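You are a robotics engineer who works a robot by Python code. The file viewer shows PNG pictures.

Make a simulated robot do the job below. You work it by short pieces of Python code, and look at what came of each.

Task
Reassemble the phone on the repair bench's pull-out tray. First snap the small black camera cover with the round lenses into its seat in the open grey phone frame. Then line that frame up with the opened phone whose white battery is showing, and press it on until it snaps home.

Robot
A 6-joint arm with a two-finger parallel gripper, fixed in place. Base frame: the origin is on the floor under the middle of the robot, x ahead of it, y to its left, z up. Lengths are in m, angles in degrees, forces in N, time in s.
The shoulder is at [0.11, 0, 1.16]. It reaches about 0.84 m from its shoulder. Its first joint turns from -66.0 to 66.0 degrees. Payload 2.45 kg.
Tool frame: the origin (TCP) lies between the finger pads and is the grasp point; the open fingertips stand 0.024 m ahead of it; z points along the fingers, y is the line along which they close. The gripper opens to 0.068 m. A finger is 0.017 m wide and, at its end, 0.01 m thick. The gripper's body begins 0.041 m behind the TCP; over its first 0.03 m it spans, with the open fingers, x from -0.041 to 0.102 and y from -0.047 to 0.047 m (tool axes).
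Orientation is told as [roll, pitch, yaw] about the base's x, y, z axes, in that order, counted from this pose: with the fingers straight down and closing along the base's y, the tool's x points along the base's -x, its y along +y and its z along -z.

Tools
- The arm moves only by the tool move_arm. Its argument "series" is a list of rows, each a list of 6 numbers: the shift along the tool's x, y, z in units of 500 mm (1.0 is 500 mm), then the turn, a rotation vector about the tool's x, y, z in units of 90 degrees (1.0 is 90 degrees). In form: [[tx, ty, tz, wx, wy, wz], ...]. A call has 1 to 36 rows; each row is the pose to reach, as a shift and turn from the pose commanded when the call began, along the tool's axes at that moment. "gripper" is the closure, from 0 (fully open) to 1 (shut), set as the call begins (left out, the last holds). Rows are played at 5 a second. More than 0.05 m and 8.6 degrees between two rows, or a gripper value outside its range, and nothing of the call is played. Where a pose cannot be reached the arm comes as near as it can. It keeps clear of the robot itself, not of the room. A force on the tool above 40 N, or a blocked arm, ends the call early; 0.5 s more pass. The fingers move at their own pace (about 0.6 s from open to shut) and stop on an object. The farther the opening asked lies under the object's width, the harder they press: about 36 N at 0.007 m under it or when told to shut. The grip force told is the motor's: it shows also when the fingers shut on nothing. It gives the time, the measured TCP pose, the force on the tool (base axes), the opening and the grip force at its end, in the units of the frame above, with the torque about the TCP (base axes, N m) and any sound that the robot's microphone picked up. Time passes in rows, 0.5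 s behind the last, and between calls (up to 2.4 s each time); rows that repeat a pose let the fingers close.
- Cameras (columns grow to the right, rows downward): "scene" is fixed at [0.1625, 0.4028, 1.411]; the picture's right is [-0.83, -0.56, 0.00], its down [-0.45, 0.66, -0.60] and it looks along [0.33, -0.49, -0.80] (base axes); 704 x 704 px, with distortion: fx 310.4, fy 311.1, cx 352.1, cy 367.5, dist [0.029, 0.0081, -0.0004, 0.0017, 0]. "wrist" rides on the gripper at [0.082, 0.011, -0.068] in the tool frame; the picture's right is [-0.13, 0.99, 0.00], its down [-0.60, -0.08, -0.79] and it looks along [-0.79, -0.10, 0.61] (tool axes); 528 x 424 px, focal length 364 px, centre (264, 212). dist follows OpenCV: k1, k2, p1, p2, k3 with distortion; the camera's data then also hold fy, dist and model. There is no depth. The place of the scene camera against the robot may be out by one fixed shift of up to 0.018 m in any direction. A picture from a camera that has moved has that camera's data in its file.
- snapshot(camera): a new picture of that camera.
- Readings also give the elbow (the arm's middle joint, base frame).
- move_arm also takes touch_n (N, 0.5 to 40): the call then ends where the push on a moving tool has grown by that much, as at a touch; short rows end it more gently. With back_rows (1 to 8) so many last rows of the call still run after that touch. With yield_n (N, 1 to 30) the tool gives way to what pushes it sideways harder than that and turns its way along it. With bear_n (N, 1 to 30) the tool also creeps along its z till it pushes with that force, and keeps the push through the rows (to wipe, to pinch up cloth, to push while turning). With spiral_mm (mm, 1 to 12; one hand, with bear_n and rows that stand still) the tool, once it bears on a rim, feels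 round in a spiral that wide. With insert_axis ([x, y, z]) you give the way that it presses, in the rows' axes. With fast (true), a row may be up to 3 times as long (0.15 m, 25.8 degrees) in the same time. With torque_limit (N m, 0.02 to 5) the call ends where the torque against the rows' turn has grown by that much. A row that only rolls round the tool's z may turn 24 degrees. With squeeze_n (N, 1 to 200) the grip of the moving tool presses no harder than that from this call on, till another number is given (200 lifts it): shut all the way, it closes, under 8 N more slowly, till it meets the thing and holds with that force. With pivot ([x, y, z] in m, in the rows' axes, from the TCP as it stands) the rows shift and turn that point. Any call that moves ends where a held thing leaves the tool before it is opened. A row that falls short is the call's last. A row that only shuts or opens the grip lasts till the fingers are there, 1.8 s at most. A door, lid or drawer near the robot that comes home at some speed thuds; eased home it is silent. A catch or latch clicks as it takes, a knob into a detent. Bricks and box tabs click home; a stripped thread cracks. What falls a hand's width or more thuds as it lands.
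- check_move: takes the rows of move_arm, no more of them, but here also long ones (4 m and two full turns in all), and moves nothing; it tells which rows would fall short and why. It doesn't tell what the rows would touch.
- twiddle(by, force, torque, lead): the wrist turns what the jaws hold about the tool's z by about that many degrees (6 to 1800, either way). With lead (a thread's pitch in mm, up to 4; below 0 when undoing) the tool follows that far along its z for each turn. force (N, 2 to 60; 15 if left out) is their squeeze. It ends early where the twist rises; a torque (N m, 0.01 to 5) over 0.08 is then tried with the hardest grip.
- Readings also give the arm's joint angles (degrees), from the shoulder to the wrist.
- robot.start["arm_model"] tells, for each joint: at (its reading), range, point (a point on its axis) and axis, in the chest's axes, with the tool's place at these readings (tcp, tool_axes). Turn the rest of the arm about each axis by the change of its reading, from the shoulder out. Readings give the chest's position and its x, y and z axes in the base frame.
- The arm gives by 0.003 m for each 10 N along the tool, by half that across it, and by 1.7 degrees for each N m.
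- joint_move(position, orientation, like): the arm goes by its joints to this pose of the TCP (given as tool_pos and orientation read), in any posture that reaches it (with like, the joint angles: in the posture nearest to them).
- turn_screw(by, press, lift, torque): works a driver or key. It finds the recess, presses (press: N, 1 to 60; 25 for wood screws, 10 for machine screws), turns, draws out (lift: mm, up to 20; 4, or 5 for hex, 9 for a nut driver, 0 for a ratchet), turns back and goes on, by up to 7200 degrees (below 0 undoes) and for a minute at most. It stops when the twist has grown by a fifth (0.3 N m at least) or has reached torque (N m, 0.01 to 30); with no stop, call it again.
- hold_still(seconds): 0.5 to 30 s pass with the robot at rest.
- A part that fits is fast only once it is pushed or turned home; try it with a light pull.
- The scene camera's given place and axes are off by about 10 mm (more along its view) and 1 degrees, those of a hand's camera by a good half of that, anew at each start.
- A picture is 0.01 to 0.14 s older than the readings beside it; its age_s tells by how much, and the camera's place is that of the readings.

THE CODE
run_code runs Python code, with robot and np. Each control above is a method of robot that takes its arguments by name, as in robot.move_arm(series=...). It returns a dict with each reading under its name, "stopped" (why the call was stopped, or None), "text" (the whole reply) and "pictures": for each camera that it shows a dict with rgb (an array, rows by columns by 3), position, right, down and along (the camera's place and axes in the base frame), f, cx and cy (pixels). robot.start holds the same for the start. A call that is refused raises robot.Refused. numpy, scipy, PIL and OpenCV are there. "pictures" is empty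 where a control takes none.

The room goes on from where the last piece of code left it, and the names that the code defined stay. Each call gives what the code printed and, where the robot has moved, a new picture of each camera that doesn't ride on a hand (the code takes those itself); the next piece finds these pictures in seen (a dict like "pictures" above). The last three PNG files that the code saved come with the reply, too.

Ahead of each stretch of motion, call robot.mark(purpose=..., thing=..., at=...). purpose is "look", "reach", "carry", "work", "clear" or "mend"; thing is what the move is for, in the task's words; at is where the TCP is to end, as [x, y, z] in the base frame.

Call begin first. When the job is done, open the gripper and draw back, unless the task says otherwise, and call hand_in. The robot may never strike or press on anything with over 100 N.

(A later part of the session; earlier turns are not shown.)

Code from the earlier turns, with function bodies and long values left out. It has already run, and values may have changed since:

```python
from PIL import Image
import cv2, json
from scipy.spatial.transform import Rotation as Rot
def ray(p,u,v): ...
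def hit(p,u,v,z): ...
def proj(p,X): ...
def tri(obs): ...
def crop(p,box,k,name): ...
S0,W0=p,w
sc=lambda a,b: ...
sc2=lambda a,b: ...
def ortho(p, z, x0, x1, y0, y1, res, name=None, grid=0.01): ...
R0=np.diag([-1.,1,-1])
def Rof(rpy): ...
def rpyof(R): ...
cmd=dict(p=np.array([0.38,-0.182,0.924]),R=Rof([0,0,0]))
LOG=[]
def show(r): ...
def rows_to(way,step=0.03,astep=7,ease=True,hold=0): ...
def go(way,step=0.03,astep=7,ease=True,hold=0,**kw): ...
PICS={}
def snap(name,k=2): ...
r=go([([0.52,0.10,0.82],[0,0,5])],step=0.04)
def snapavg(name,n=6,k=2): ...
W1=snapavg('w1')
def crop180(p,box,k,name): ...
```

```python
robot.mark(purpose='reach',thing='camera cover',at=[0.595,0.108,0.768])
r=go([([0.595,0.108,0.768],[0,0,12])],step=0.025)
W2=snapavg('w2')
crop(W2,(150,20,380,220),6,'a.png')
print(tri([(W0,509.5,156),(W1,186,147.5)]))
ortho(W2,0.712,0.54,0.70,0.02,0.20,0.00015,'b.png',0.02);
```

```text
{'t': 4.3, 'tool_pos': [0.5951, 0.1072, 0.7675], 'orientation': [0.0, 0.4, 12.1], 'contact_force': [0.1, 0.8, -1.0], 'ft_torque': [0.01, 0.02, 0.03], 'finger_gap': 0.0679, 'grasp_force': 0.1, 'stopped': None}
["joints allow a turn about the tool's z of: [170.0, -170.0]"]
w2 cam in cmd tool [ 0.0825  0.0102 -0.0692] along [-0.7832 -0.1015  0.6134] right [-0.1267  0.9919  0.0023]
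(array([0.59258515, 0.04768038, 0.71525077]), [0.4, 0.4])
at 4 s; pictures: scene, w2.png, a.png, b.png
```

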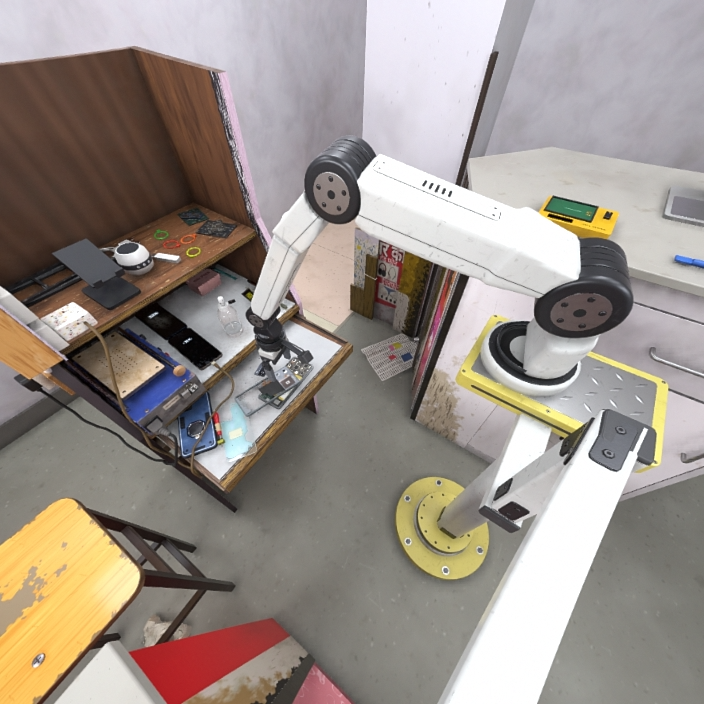

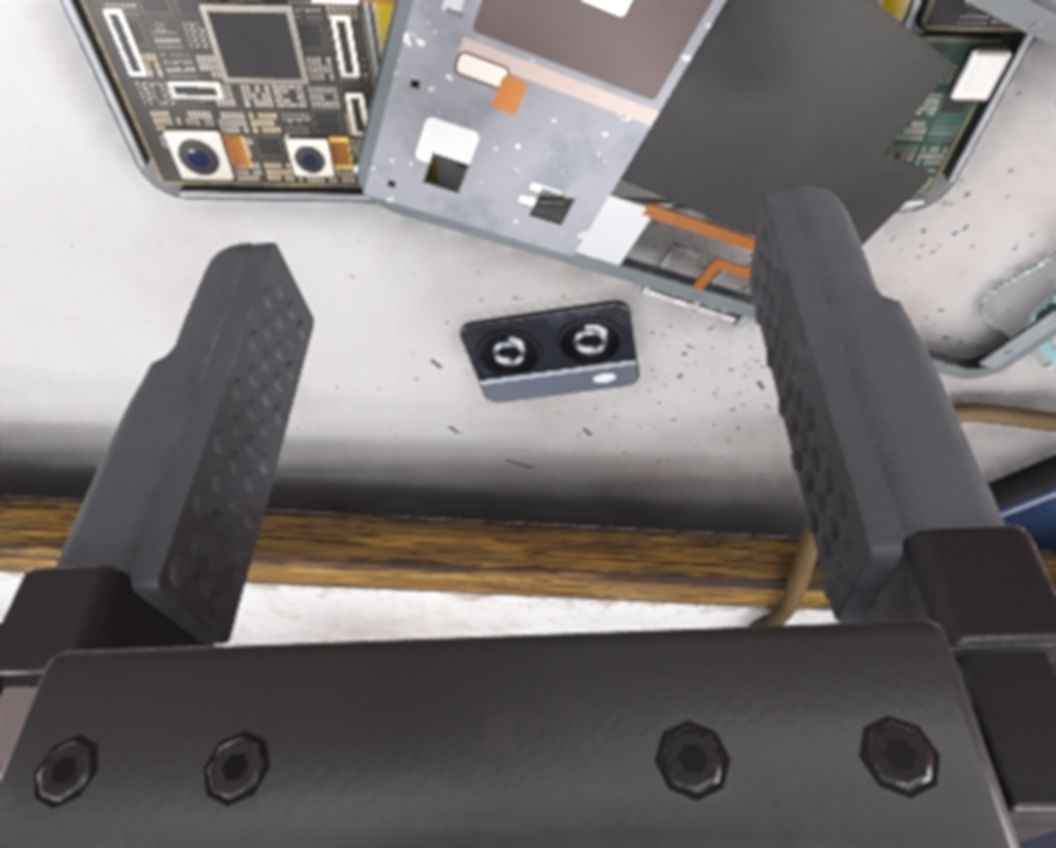

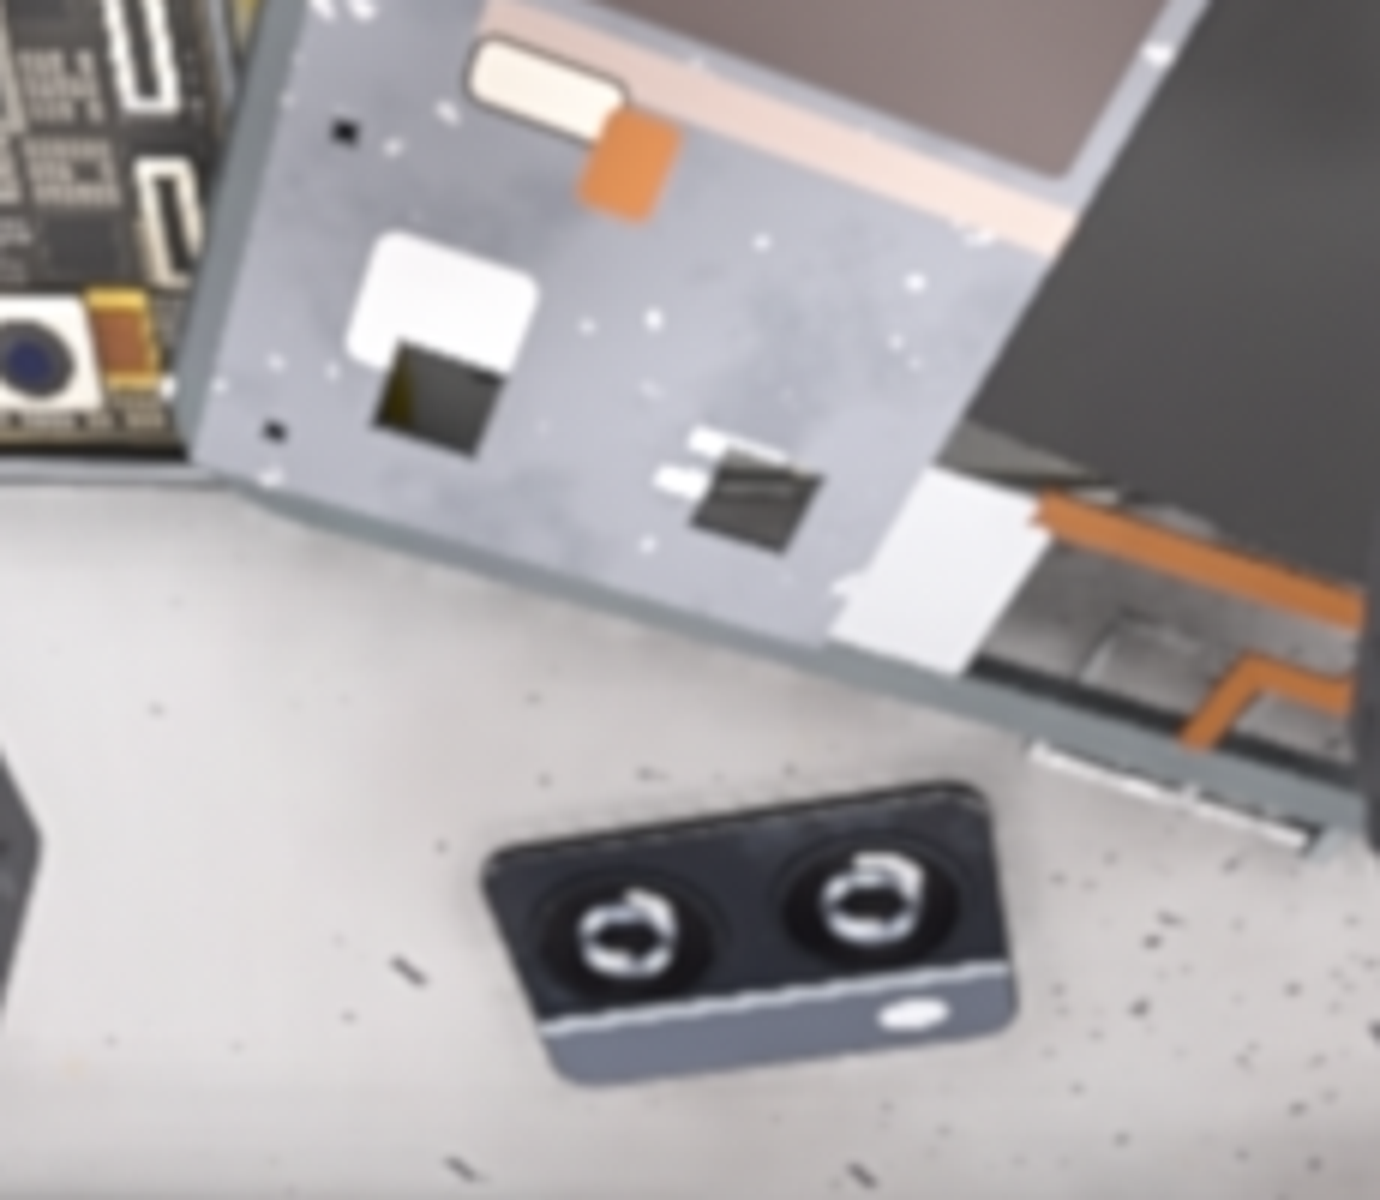

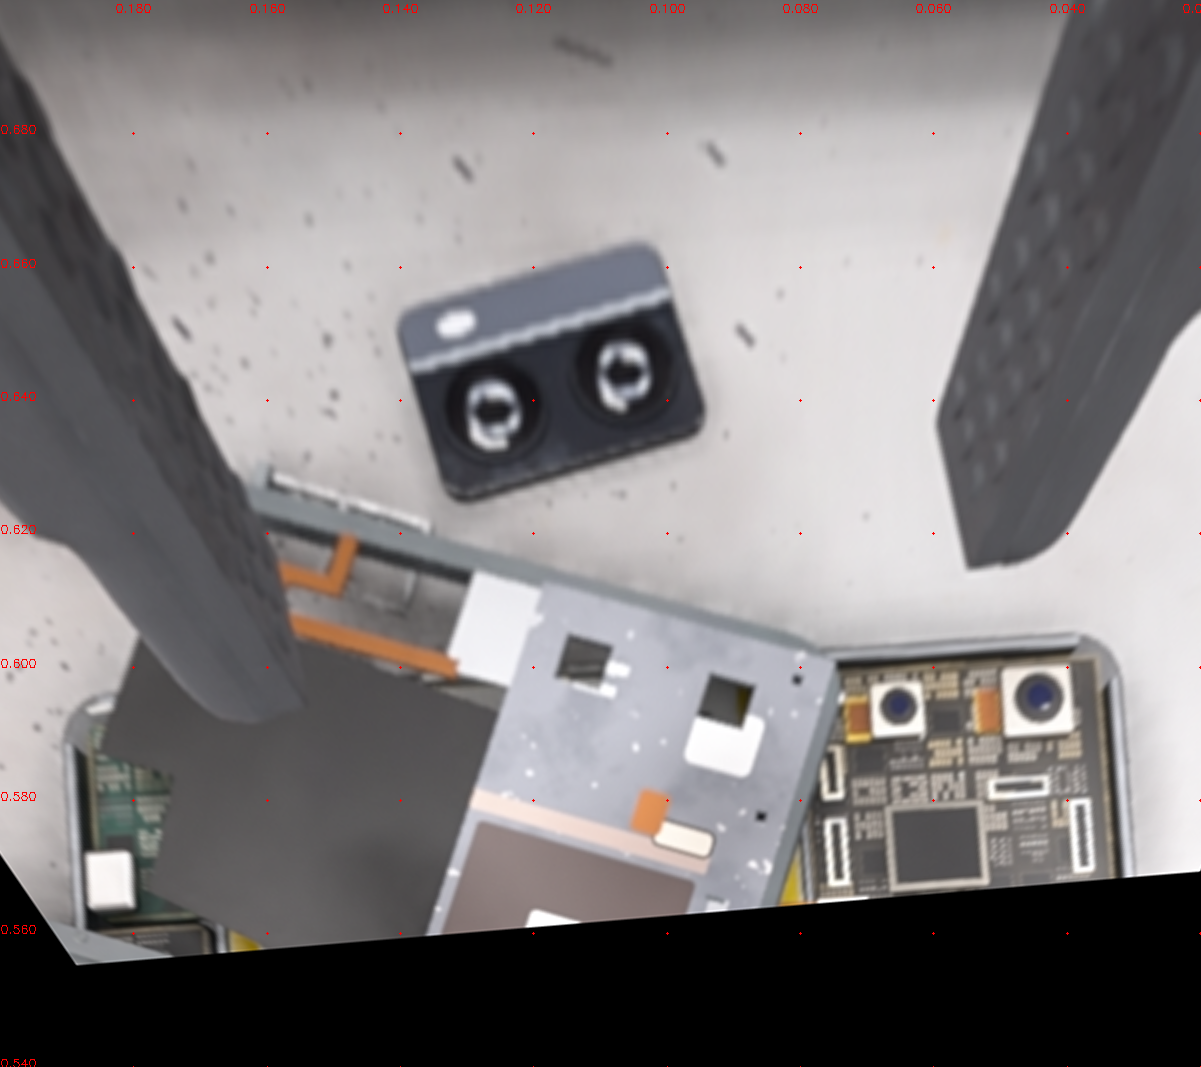

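```python
from scipy.optimize import least_squares
from scipy.ndimage import map_coordinates, gaussian_filter
def gray(p):
    if 'g' not in p: p['g']=cv2.cvtColor(p['rgb'],cv2.COLOR_RGB2GRAY).astype(np.float32)
    return p['g']
def pj(p,X):
    X=np.asarray(X)-p['position'];z=X@p['along']
    return np.stack([X@p['right']/z*p['f']+p['cx'],X@p['down']/z*p['f']+p['cy']],-1)
def patch(p,X,n,res):
    a=(np.arange(2*n+1)-n)*res;A,B=np.meshgrid(a,a,indexing='ij')
    uv=pj(p,np.stack([X[0]+A,X[1]+B,np.full(A.shape,X[2])],-1)).astype(np.float32)
    return cv2.remap(gray(p),uv[...,0],uv[...,1],cv2.INTER_CUBIC),uv
def match(pa,pb,X,n=14,s=40,res=0.00025,mb=None,ma=None):
    T,uva=patch(pa,X,n+6,res);I,_=patch(pb,X,n+s,res)
    da=np.linalg.norm(X-pa['position']);db=np.linalg.norm(X-pb['position'])
    sa,sb=da/364/res*0.95,db/364/res*0.95
    if sb>sa: T=gaussian_filter(T,np.sqrt(sb*sb-sa*sa))
    else: I=gaussian_filter(I,np.sqrt(sa*sa-sb*sb))
    T=T[6:-6,6:-6];uva=uva[6:-6,6:-6]
    C=cv2.matchTemplate(I,T,cv2.TM_CCOEFF_NORMED);i,j=np.unravel_index(C.argmax(),C.shape)
    if min(i,j)<1 or max(i,j)>2*s-1: return None
    g=np.array([C[i+1,j]-C[i-1,j],C[i,j+1]-C[i,j-1]])/2
    H=np.array([[C[i+1,j]+C[i-1,j]-2*C[i,j],(C[i+1,j+1]+C[i-1,j-1]-C[i+1,j-1]-C[i-1,j+1])/4],[0,C[i,j+1]+C[i,j-1]-2*C[i,j]]]);H[1,0]=H[0,1]
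    ev=np.linalg.eigvalsh(-H)
    if ev[0]<0.002: return None
    d=-np.linalg.solve(H,g)
    Xb=X+np.array([(i+d[0]-s)*res,(j+d[1]-s)*res,0])
    _,uvb=patch(pb,Xb,n,res)
    for uv,m in((uva,ma),(uvb,mb)):
        if uv.min()<1 or uv[...,0].max()>526 or uv[...,1].max()>422: return None
        if m is not None and not m[uv[...,1].astype(int),uv[...,0].astype(int)].all(): return None
    return pj(pb,Xb),C[i,j]
def polymask(polys):
    m=np.ones((424,528),np.uint8)
    for q in polys: cv2.fillPoly(m,[np.array(q,np.int32)//2],0)
    return m
Mopen=polymask([[(205,250),(280,235),(322,320),(238,640),(830,615),(745,290),(758,180),(840,180),(905,295),(1005,520),(1056,520),(1056,848),(0,848),(0,560),(55,560),(145,355)]])
pts=cv2.goodFeaturesToTrack(gray(W2),400,0.004,7,mask=Mopen)[:,0]
M12=[]
for u,v in pts:
    if v>245: continue
    m=match(W2,W1,hit(W2,u,v,0.712),ma=Mopen,mb=Mopen)
    if m and m[1]>0.9: M12.append((u,v,*m[0],m[1]))
M12=np.array(M12);print(len(M12))
im=cv2.resize(W2['rgb'][:260],None,fx=3,fy=3,interpolation=cv2.INTER_CUBIC)
E=[]
for u,v,a,b,c in M12:
    X,e=tri([(W2,u,v),(W1,a,b)]);E.append(e[0])
    cv2.circle(im,(int(u*3+1),int(v*3+1)),2,(255,0,0),-1);cv2.putText(im,'%.1f'%(X[2]*1000-700),(int(u*3+3),int(v*3)),0,0.4,(255,0,0))
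print(np.round(np.percentile(E,[10,50,90]),2))
Image.fromarray(im).save('a.png')
```

```text
165
[0.2 1.  1.1]
at 4 s; pictures: a.png
```

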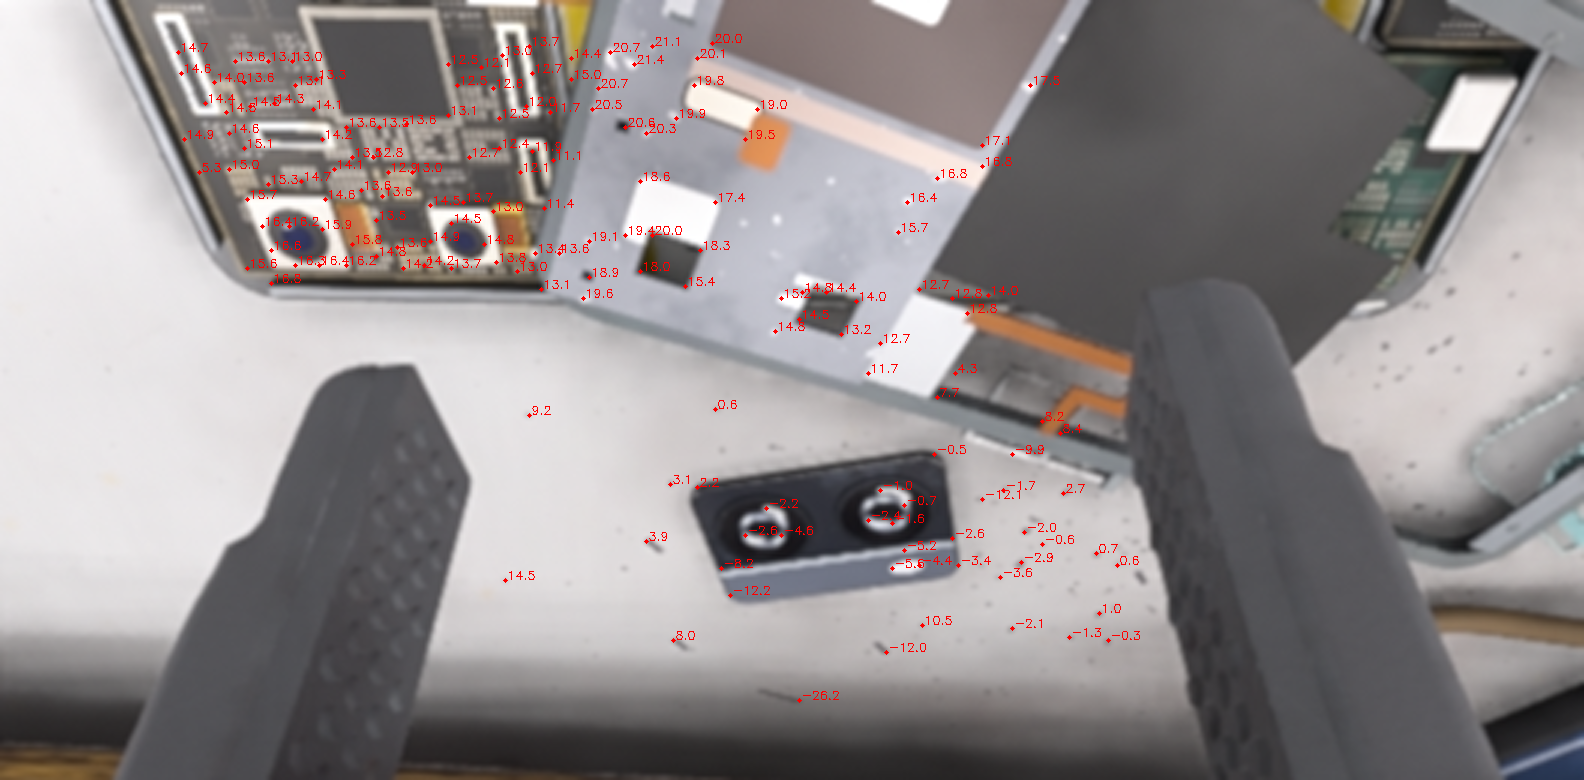

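```python
# nominal camera in tool frame
def camtool(w):
    p,R=w['cmd'];return dict(position=R.T@(w['position']-p),right=R.T@w['right'],down=R.T@w['down'],along=R.T@w['along'],f=w['f'],cx=w['cx'],cy=w['cy'])
for n in('w0','w1','w2'): print(camtool(PICS[n]))
crop(W2,(90,105,170,185),10,'a.png');crop(W2,(360,80,440,160),10,'b.png')
crop(W2,(222,140,328,210),14,'c.png')
for l in LOG: print(l[2]['joint angles'],l[2]['chest position'],l[2]['elbow'])
```

```text
{'position': array([ 0.0815,  0.0109, -0.0674]), 'right': array([-1.281e-01,  9.917e-01,  3.000e-04]), 'down': array([-0.6038, -0.0779, -0.7934]), 'along': array([-0.7868, -0.1018,  0.6088]), 'f': 363.6, 'cx': 264.0, 'cy': 212.0}
{'position': array([ 0.08215373,  0.01100204, -0.0655    ]), 'right': array([-1.31208728e-01,  9.91437123e-01,  7.00000000e-04]), 'down': array([-0.5999075 , -0.07888557, -0.7961    ]), 'along': array([-0.78916218, -0.10487911,  0.6051    ]), 'f': 363.6, 'cx': 264.0, 'cy': 212.0}
{'position': array([ 0.08248759,  0.01017243, -0.0692    ]), 'right': array([-0.12670324,  0.99193303,  0.0023    ]), 'down': array([-0.60871759, -0.07591851, -0.7897    ]), 'along': array([-0.78322097, -0.1014579 ,  0.6134    ]), 'f': 363.6, 'cx': 264.0, 'cy': 212.0}
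[-13.8, 56.6, 0.0, 104.1, -0.1, 19.0, 9.1] [0.1094, 0.0004, 1.1599] [0.3811, 0.0666, 1.3121]
[-12.5, 71.5, 0.0, 80.1, -0.1, 28.7, 0.5] [0.1094, 0.0004, 1.1599] [0.4129, 0.0647, 1.2344]
at 4 s; pictures: a.png, b.png, c.png
```

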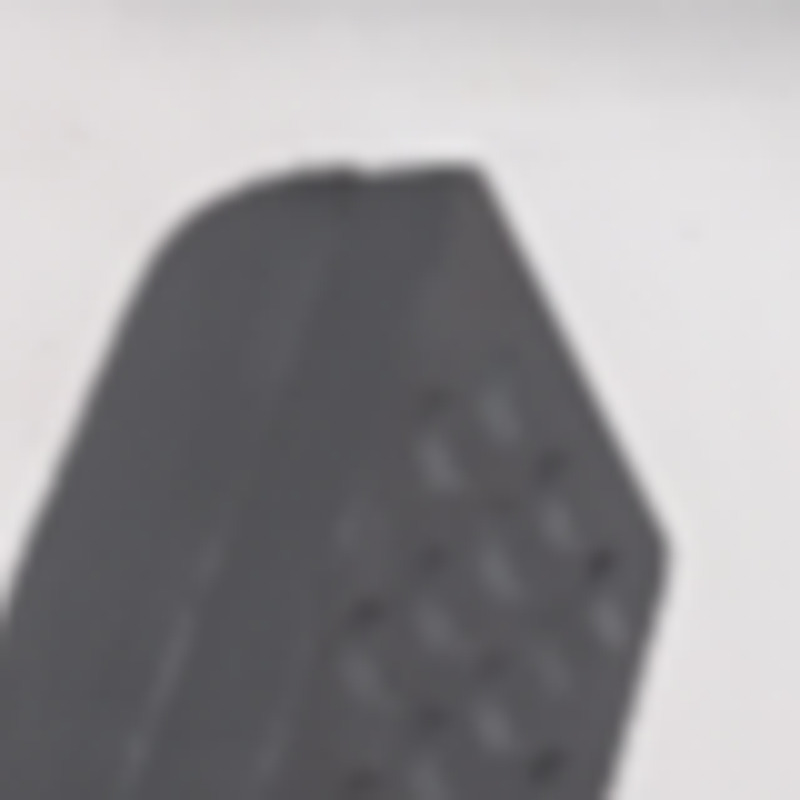

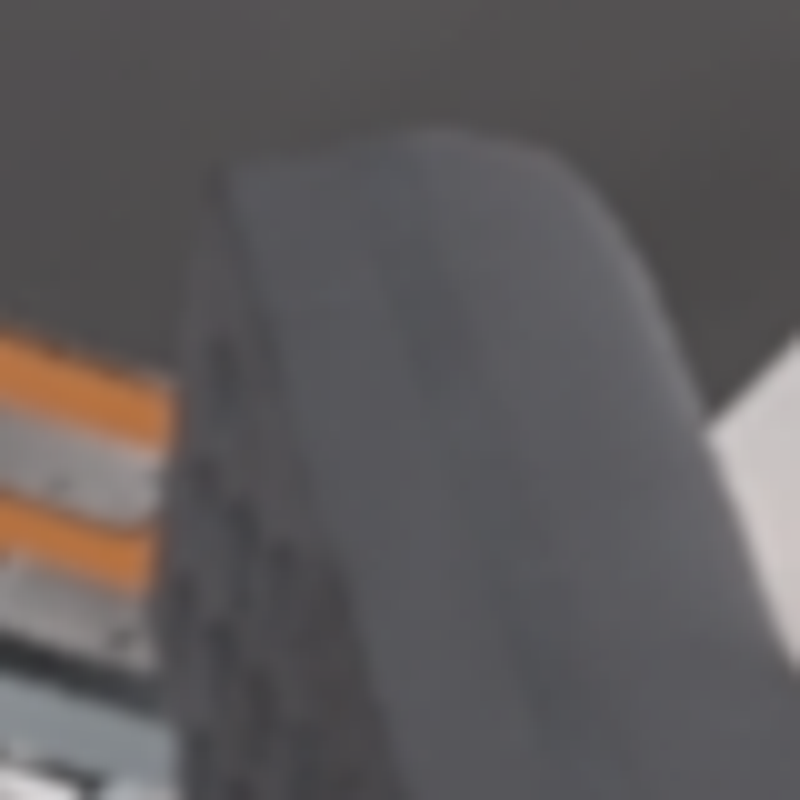

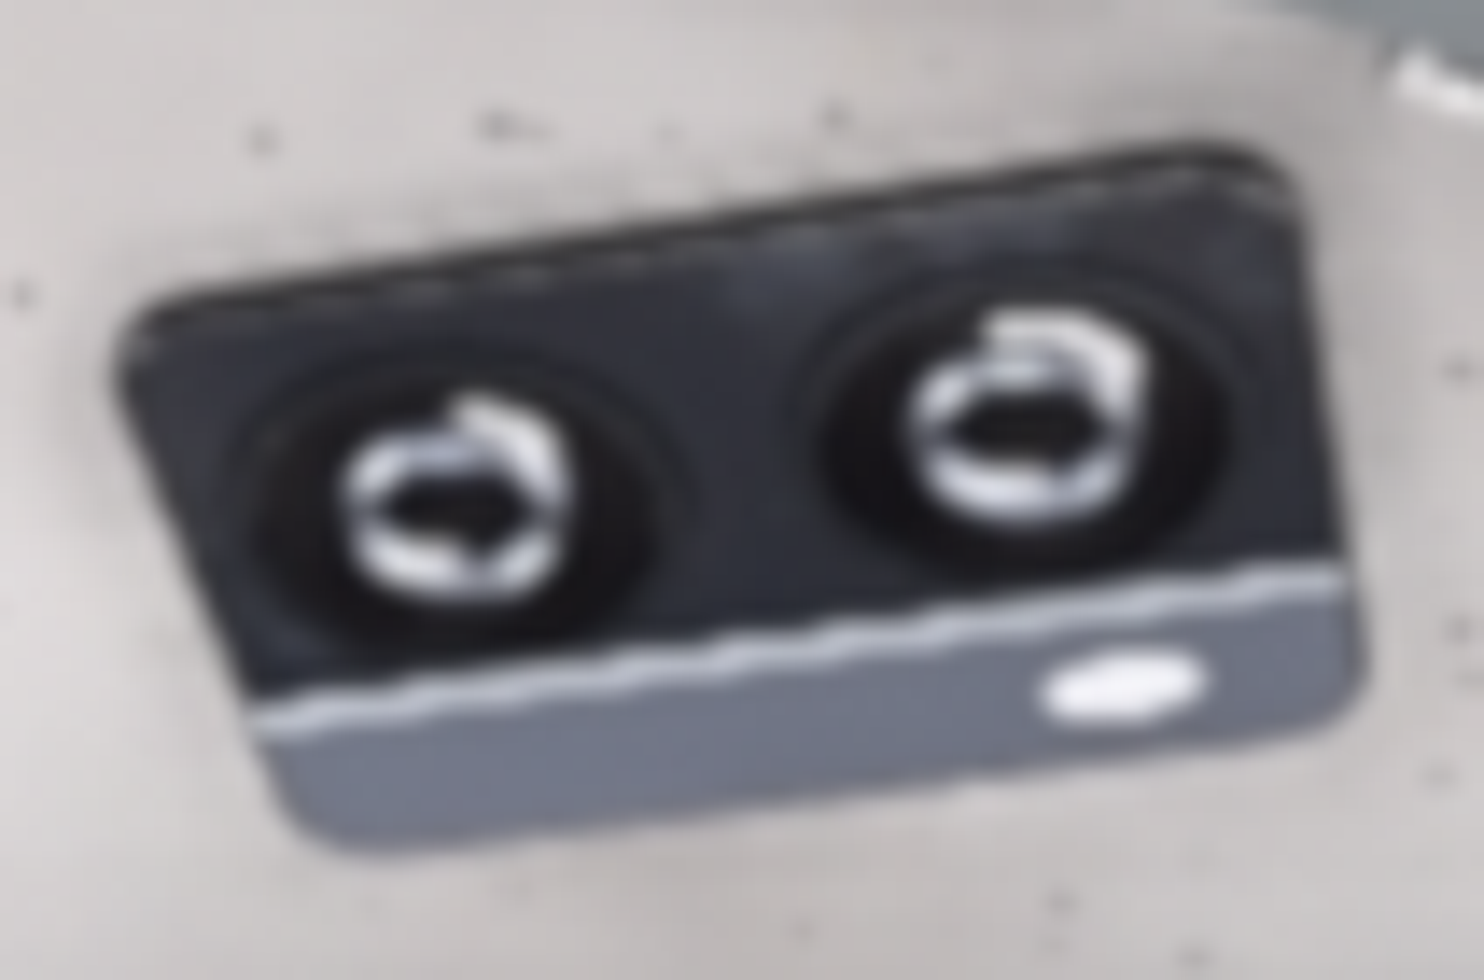

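```python
Cn=dict(position=np.array([0.082,0.011,-0.068]),f=363.6,cx=263.5,cy=211.5)
Rc=np.mean([np.stack([camtool(PICS[n])[k] for k in('right','down','along')],1) for n in('w0','w1','w2')],0)
Rc=Rot.from_matrix(Rc).as_matrix();Cn.update(right=Rc[:,0],down=Rc[:,1],along=Rc[:,2]);print(Rc)
FP=np.array([[.0085,-.034,.024],[-.0085,-.034,.024],[.0085,.034,.024],[-.0085,.034,.024]])
FU=np.array([[137.7,120.5],[156.8,159.3],[380.7,96.3],[374.3,140.5]])
print(pj(Cn,FP)-FU)
for X,(u,v) in zip(FP,FU):
    o,d=ray(Cn,u,v);print((o+d*(X[1]-o[1])/d[1]).round(4),(o+d*(X[2]-o[2])/d[2]).round(4))
def f(x):
    c=dict(Cn);c['position']=Cn['position']+x[:3];P=FP.copy();P[:,0]=np.sign(P[:,0])*x[3]
    return (pj(c,P)-FU).ravel()
s=least_squares(f,[0,0,0,.0085]);print(s.x,s.fun.round(2))
def f(x):
    c=dict(Cn);c['position']=Cn['position']+x[:3];P=FP.copy();P[:,0]=np.sign(P[:,0])*x[3]
    R=Rot.from_rotvec(x[4:7],degrees=True).as_matrix()@Rc;c.update(right=R[:,0],down=R[:,1],along=R[:,2])
    return np.r_[(pj(c,P)-FU).ravel()/.4,x[4:7]/.6,x[:3]/.005]
s=least_squares(f,[0,0,0,.0085,0,0,0]);print(s.x.round(4),s.fun.round(2))
crop(W1,(360,80,440,160),10,'b.png');crop(PICS['w0'],(360,80,440,160),10,'a.png')
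am=robot.start['arm_model']
def fk(q):
    T=np.eye(4)
    for a0,a,pt,ax in zip(am['at'],q,am['point'],am['axis']):
        ax=np.array(ax)
        if not ax.any(): continue
        R=Rot.from_rotvec(ax/np.linalg.norm(ax)*(a-a0),degrees=True).as_matrix();M=np.eye(4);M[:3,:3]=R;M[:3,3]=pt-R@pt;T=T@M
    return T[:3,:3]@am['tcp']+T[:3,3]+np.array([0.1094,0.0004,1.1599]),rpyof(T[:3,:3]@np.array(am['tool_axes']).T)
for l in LOG: print(fk(l[2]['joint angles']),l[2]['tool_pos'],l[2]['orientation'])
```

```text
[[-0.12868966 -0.60415652 -0.78640567]
 [ 0.99168433 -0.07753942 -0.10271235]
 [ 0.00107689 -0.7930842   0.60911107]]
[[ 18.16350955  14.05425547]
 [ 16.01289759  11.38482059]
 [-11.63116085  16.23556729]
 [-10.16431515  12.54528182]]
[ 0.0197 -0.034   0.0172] [ 0.0147 -0.0376  0.024 ]
[ 0.0041 -0.034   0.017 ] [-0.0023 -0.0377  0.024 ]
[0.0214 0.034  0.014 ] [0.014  0.0368 0.024 ]
[0.0062 0.034  0.0139] [-0.0032  0.0368  0.024 ]
[-0.01245708 -0.00049417  0.0080612   0.00776598] [-0.05  1.05  0.28  0.97 -0.08 -0.91 -0.11 -1.  ]
[-1.240e-02 -3.000e-04  8.100e-03  7.800e-03  3.877e-01  1.590e-02
 -2.754e-01] [-0.06  0.    0.21  0.17  0.3   0.1  -0.46 -0.27  0.65  0.03 -0.46 -2.49
 -0.05  1.62]
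(array([0.51889497, 0.10083751, 0.81889972]), array([ 0.01405486, -0.29672954,  4.80496287])) [0.5198, 0.1007, 0.8195] [0.0, -0.2, 4.8]
(array([0.59466421, 0.1077932 , 0.76794392]), array([-0.0506621 ,  0.30436231, 12.09777195])) [0.5951, 0.1072, 0.7675] [0.0, 0.4, 12.1]
at 4 s; pictures: b.png, a.png
```

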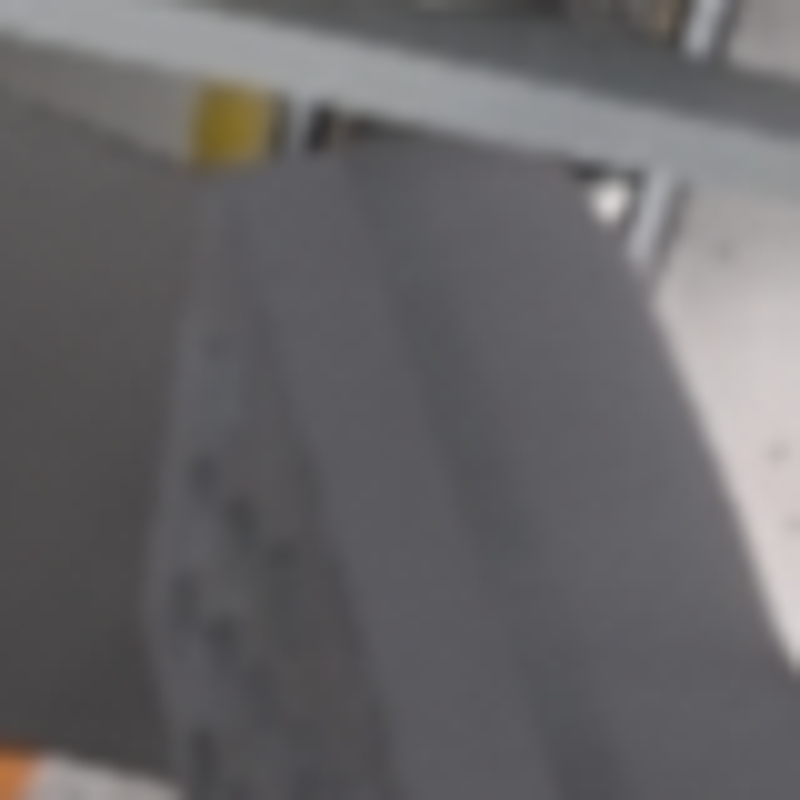

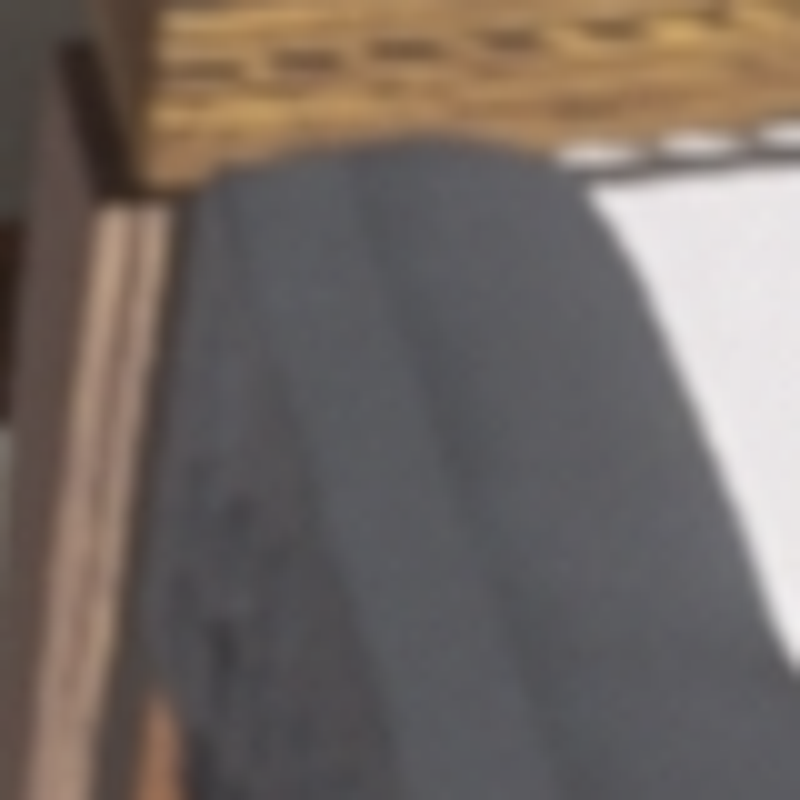

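```python
HE=np.array([-0.0124,-0.0003,0.0081,0.39,0.02,-0.28])
def mkcam(w,p,R,he=None,f=363.6):
    he=HE if he is None else he
    Rr=R@Rot.from_rotvec(he[3:6],degrees=True).as_matrix()@Rc
    c=dict(position=p+R@(Cn['position']+he[:3]),right=Rr[:,0],down=Rr[:,1],along=Rr[:,2],f=f,cx=263.5,cy=211.5)
    if w is not None: c['rgb']=w['rgb'];c['g']=gray(w)
    return c
def best_pose(r):
    p,o=fk(r['joint angles']);return 0.75*p+0.25*np.array(r['tool_pos']),Rof(0.5*o+0.5*np.array(r['orientation']))
POSE={'w0':best_pose(robot.start),'w1':best_pose(LOG[0][2]),'w2':best_pose(LOG[1][2])}
C={n:mkcam(PICS[n],*POSE[n]) for n in POSE}
def inpoly(q,u,v): return cv2.pointPolygonTest(np.array(q,np.float32)/2,(float(u),float(v)),False)>0
REG={'board':([(90,0),(370,0),(350,125),(150,125)],0.705),'plate':([(415,10),(715,5),(570,252),(380,195)],0.710),'tray':([(330,230),(690,330),(740,345),(780,470),(320,470)],0.697)}
COV=[(450,315),(640,285),(655,395),(480,415)]
TR=[]
for u,v in pts:
    for k,(q,z) in REG.items():
        if inpoly(q,u,v) and not inpoly(COV,u,v):
            t=dict(k=k,obs={'w2':np.array([u,v],float)},X=hit(C['w2'],u,v,z))
            for n in('w1','w0'):
                m=match(C['w2'],C[n],t['X'],s=20 if n=='w1' else 30,n=14 if n=='w1' else 22,ma=Mopen,mb=Mopen)
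                if m and m[1]>0.92:t['obs'][n]=m[0]
            if len(t['obs'])>1:TR.append(t)
from collections import Counter
print(Counter((t['k'],tuple(t['obs'])) for t in TR))
def hitpl(c,uv,pl,o=(0.6,0.1)):
    uv=np.atleast_2d(uv);d=((uv[:,:1]-c['cx'])/c['f'])*c['right']+((uv[:,1:]-c['cy'])/c['f'])*c['down']+c['along'];p=c['position']
    s=(pl[0]+pl[1]*(p[0]-o[0])+pl[2]*(p[1]-o[1])-p[2])/(d[:,2]-pl[1]*d[:,0]-pl[2]*d[:,1]);return p+d*s[:,None]
names=['w0','w1','w2']
def unpack(x):
    he=x[:6];cs={}
    for i,n in enumerate(names):
        d=x[13+6*i:19+6*i];cs[n]=mkcam(None,POSE[n][0]+d[:3],Rot.from_rotvec(d[3:],degrees=True).as_matrix()@POSE[n][1],he,363.6+x[12])
    return he,cs,dict(board=[x[7],0,0],tray=[x[8],0,0],plate=x[9:12])
def res(x):
    he,cs,pl=unpack(x);P=FP.copy();P[:,0]=np.sign(P[:,0])*x[6]
    r=[(pj(mkcam(None,np.zeros(3),np.eye(3),he,363.6+x[12]),P)-FU).ravel()/.4,he[:3]/.008,he[3:]/.6,[x[12]/fs],(x[13:].reshape(-1,6)/[.0005,.0005,.0005,.07,.07,.07]).ravel()]
    e=[]
    for t in TR:
        X=hitpl(cs['w2'],t['obs']['w2'],pl[t['k']])[0]
        for n in t['obs']:
            if n!='w2':e.append((pj(cs[n],X)-t['obs'][n])/.15)
    e=np.concatenate(e);e=np.sign(e)*np.sqrt(4*np.log1p(e*e/4))
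    return np.concatenate(r+[e])
for fs in(0.01,20):
    x0=np.r_[HE,.0078,.705,.697,.71,0,0,0,np.zeros(18)]
    s=least_squares(res,x0,x_scale='jac');cov=np.linalg.inv(s.jac.T@s.jac)
    print(s.cost,len(s.fun));print(s.x[:13].round(4));print(np.sqrt(np.diag(cov))[:13].round(4));print(s.x[13:].reshape(-1,6).round(4))
```

```text
Counter({('board', ('w2', 'w1')): 30, ('plate', ('w2', 'w1')): 28, ('tray', ('w2', 'w1')): 15, ('board', ('w2', 'w1', 'w0')): 2, ('tray', ('w2', 'w1', 'w0')): 1})
86.44426472759274 191
[-1.220e-02  6.000e-04  8.500e-03  7.155e-01 -2.134e-01  8.000e-03
  7.800e-03  7.026e-01  6.975e-01  7.110e-01 -6.420e-02 -2.670e-02
  0.000e+00]
[3.000e-04 3.000e-04 3.000e-04 1.173e-01 1.762e-01 1.023e-01 1.000e-04
 7.000e-04 1.000e-03 7.000e-04 9.000e-03 7.000e-03 1.000e-02]
[[ 0.0002 -0.      0.0001  0.0018 -0.0066  0.0083]
 [-0.0003  0.     -0.     -0.006   0.0277  0.0164]
 [ 0.0001 -0.     -0.      0.0069 -0.0262 -0.0401]]
86.373510556918 191
[-1.200e-02  5.000e-04  8.300e-03  6.679e-01 -2.109e-01 -3.140e-02
  7.800e-03  7.026e-01  6.974e-01  7.110e-01 -6.550e-02 -2.670e-02
  9.306e-01]
[7.0000e-04 4.0000e-04 5.0000e-04 1.6900e-01 1.7610e-01 1.4450e-01
 1.0000e-04 7.0000e-04 1.0000e-03 7.0000e-04 9.5000e-03 7.0000e-03
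 2.4118e+00]
[[ 0.0001  0.      0.0001  0.0035 -0.0034  0.0144]
 [-0.0003 -0.      0.     -0.0054  0.0286  0.0199]
 [ 0.0002  0.     -0.0001  0.0045 -0.0305 -0.0468]]
at 4 s; pictures: none, as the robot has not moved
```

```python
fs=0.01;s=least_squares(res,x0,x_scale='jac');HE,cs,PL=unpack(s.x)
for n in names: cs[n]['rgb']=PICS[n]['rgb'];cs[n]['g']=gray(PICS[n]);C[n]=cs[n]
def edge(p,a,b,w=3,n=None,sign=0,ch=None):
    g=gray(p) if ch is None else ch
    a,b=np.array(a,float),np.array(b,float);L=np.linalg.norm(b-a);t=(b-a)/L;nn=np.array([-t[1],t[0]]);n=n or max(int(L),4)
    o=np.arange(-w,w+.01,.1);P=a+np.linspace(0,L,n)[:,None]*t
    Q=P[:,None]+o[None,:,None]*nn;I=map_coordinates(g,[Q[...,1],Q[...,0]],order=3,mode='nearest')
    G=np.gradient(gaussian_filter(I,(0.7,3)),axis=1);G=np.abs(G) if sign==0 else G*sign
    out=[]
    for i in range(n):
        j=G[i].argmax()
        if 0<j<len(o)-1:
            d=(G[i,j-1]-G[i,j+1])/(2*(G[i,j-1]+G[i,j+1]-2*G[i,j]));out.append(P[i]+(o[j]+.1*d)*nn)
    out=np.array(out)
    for _ in range(3):
        m=out.mean(0);V=np.linalg.svd(out-m)[2];e=(out-m)@V[1];out=out[np.abs(e)<max(2.2*e.std(),.1)]
    s_=(out-m)@V[0];sg=np.sign(V[0]@t)
    return np.array([m+sg*(sg*s_).min()*V[0],m+sg*(sg*s_).max()*V[0]])
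cc=lambda a,b:(222+a/14-.5,140+b/14-.5)
CE=dict(left=edge(W2,cc(125,420),cc(270,790)),right=edge(W2,cc(1308,230),cc(1365,640)),near=edge(W2,cc(230,287),cc(1160,145),w=1.5),far=edge(W2,cc(430,857),cc(1280,740)))
for k,e in CE.items():
    X=hitpl(C['w2'],e,[0.7005,0,0]);d=X[1]-X[0];print(k,X[:,:2].round(4).tolist(),np.degrees(np.arctan2(d[1],d[0]))%90)
L=hitpl(C['w2'],np.array([cc(457,517),cc(1025,437)]),[0.7015,0,0]);print(L,np.linalg.norm(L[1]-L[0]))
ca=lambda a,b:(150+a/6-.5,20+b/6-.5)
for H in([ca(400,338),ca(508,375),ca(473,462),ca(368,425)],[ca(727,447),ca(828,478),ca(785,555),ca(686,523)]):
    X=hitpl(C['w2'],np.array(H),PL['plate']);print(X.mean(0).round(4),np.linalg.norm(X-np.roll(X,1,0),axis=1).round(4))
ortho(C['w2'],0.7005,0.62,0.70,0.07,0.17,0.0001,'b.png',0.01);
zp=lambda X,Y:PL['plate'][0]+PL['plate'][1]*(X-.6)+PL['plate'][2]*(Y-.1)
ortho(C['w2'],zp,0.57,0.65,0.06,0.16,0.0001,'a.png',0.01);
```

```text
left [[0.6569, 0.097], [0.6769, 0.1029]] 16.3249781246957
right [[0.6439, 0.1369], [0.6643, 0.1433]] 17.381417411299257
near [[0.6499, 0.1005], [0.6404, 0.1314]] 17.181296614829478
far [[0.6804, 0.1092], [0.6704, 0.1412]] 17.24541072067875
[[0.65978816 0.10900853 0.7015    ]
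 [0.65372056 0.12880564 0.7015    ]] 0.020706070203302656
[0.603  0.0942 0.7109] [0.0067 0.0067 0.0069 0.0068]
[0.6091 0.1144 0.71  ] [0.0064 0.0068 0.0067 0.007 ]
at 4 s; pictures: b.png, a.png
```

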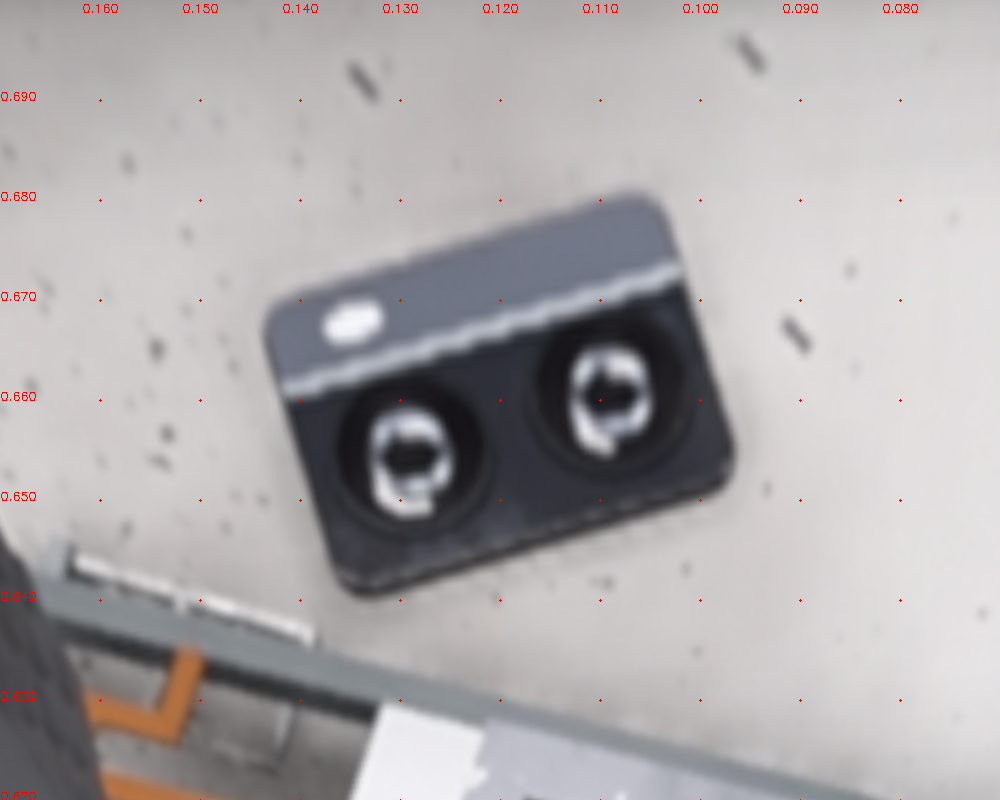

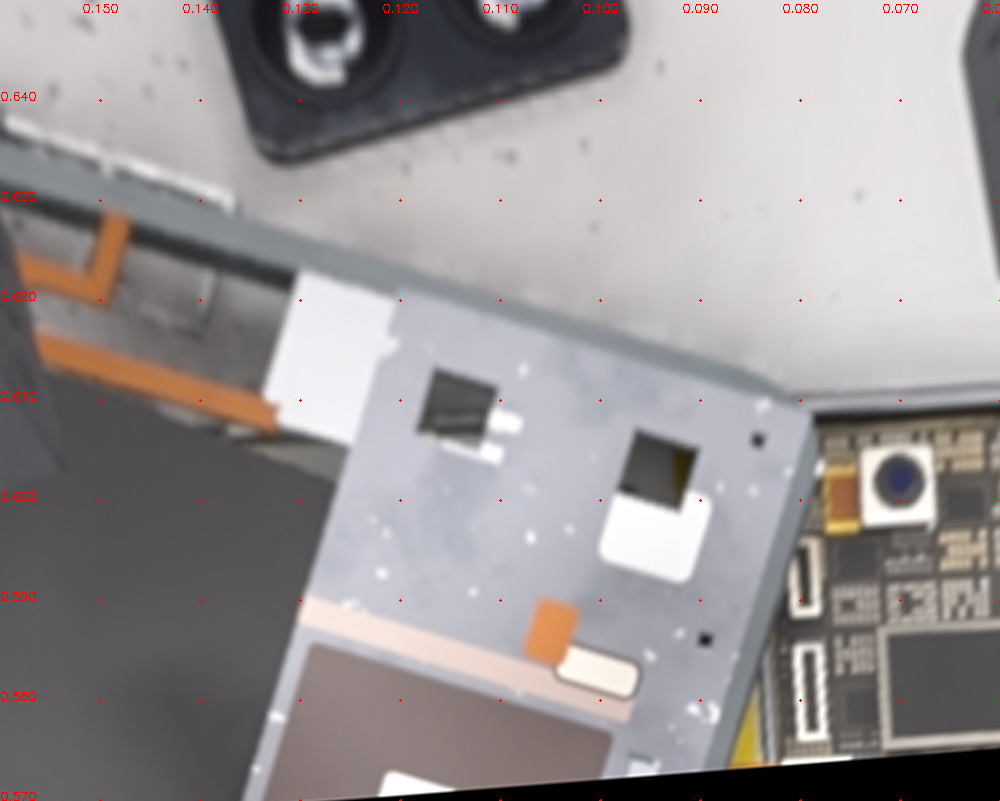

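```python
robot.mark(purpose='reach',thing='camera cover',at=[0.660,0.120,0.737])
r=go([([0.648,0.118,0.750],[0,0,16.5]),([0.660,0.120,0.737],[0,0,17.2])],step=0.018,gripper=0.235)
W3=snapavg('w3');POSE['w3']=best_pose(r);C['w3']=mkcam(W3,*POSE['w3']);print(POSE['w3'][0],rpyof(POSE['w3'][1]))
crop(W3,(130,20,400,200),5,'a.png')
ortho(C['w3'],0.6995,0.62,0.70,0.07,0.17,0.0001,'b.png',0.01);
```

```text
{'t': 6.0, 'tool_pos': [0.6601, 0.1182, 0.7366], 'orientation': [0.1, 0.2, 17.1], 'contact_force': [-0.1, -0.6, -0.9], 'ft_torque': [0.01, -0.03, 0.01], 'finger_gap': 0.0517, 'grasp_force': 0.1, 'stopped': None}
["joints allow a turn about the tool's z of: [170.0, -160.0]"]
w3 cam in cmd tool [ 0.0814  0.0087 -0.0679] along [-0.7846 -0.1005  0.6119] right [-0.1282  0.9917 -0.0015]
[0.65983234 0.11862391 0.73654557] [ 0.12390368  0.1960438  17.17910554]
at 6 s; pictures: scene, w3.png, a.png, b.png
```

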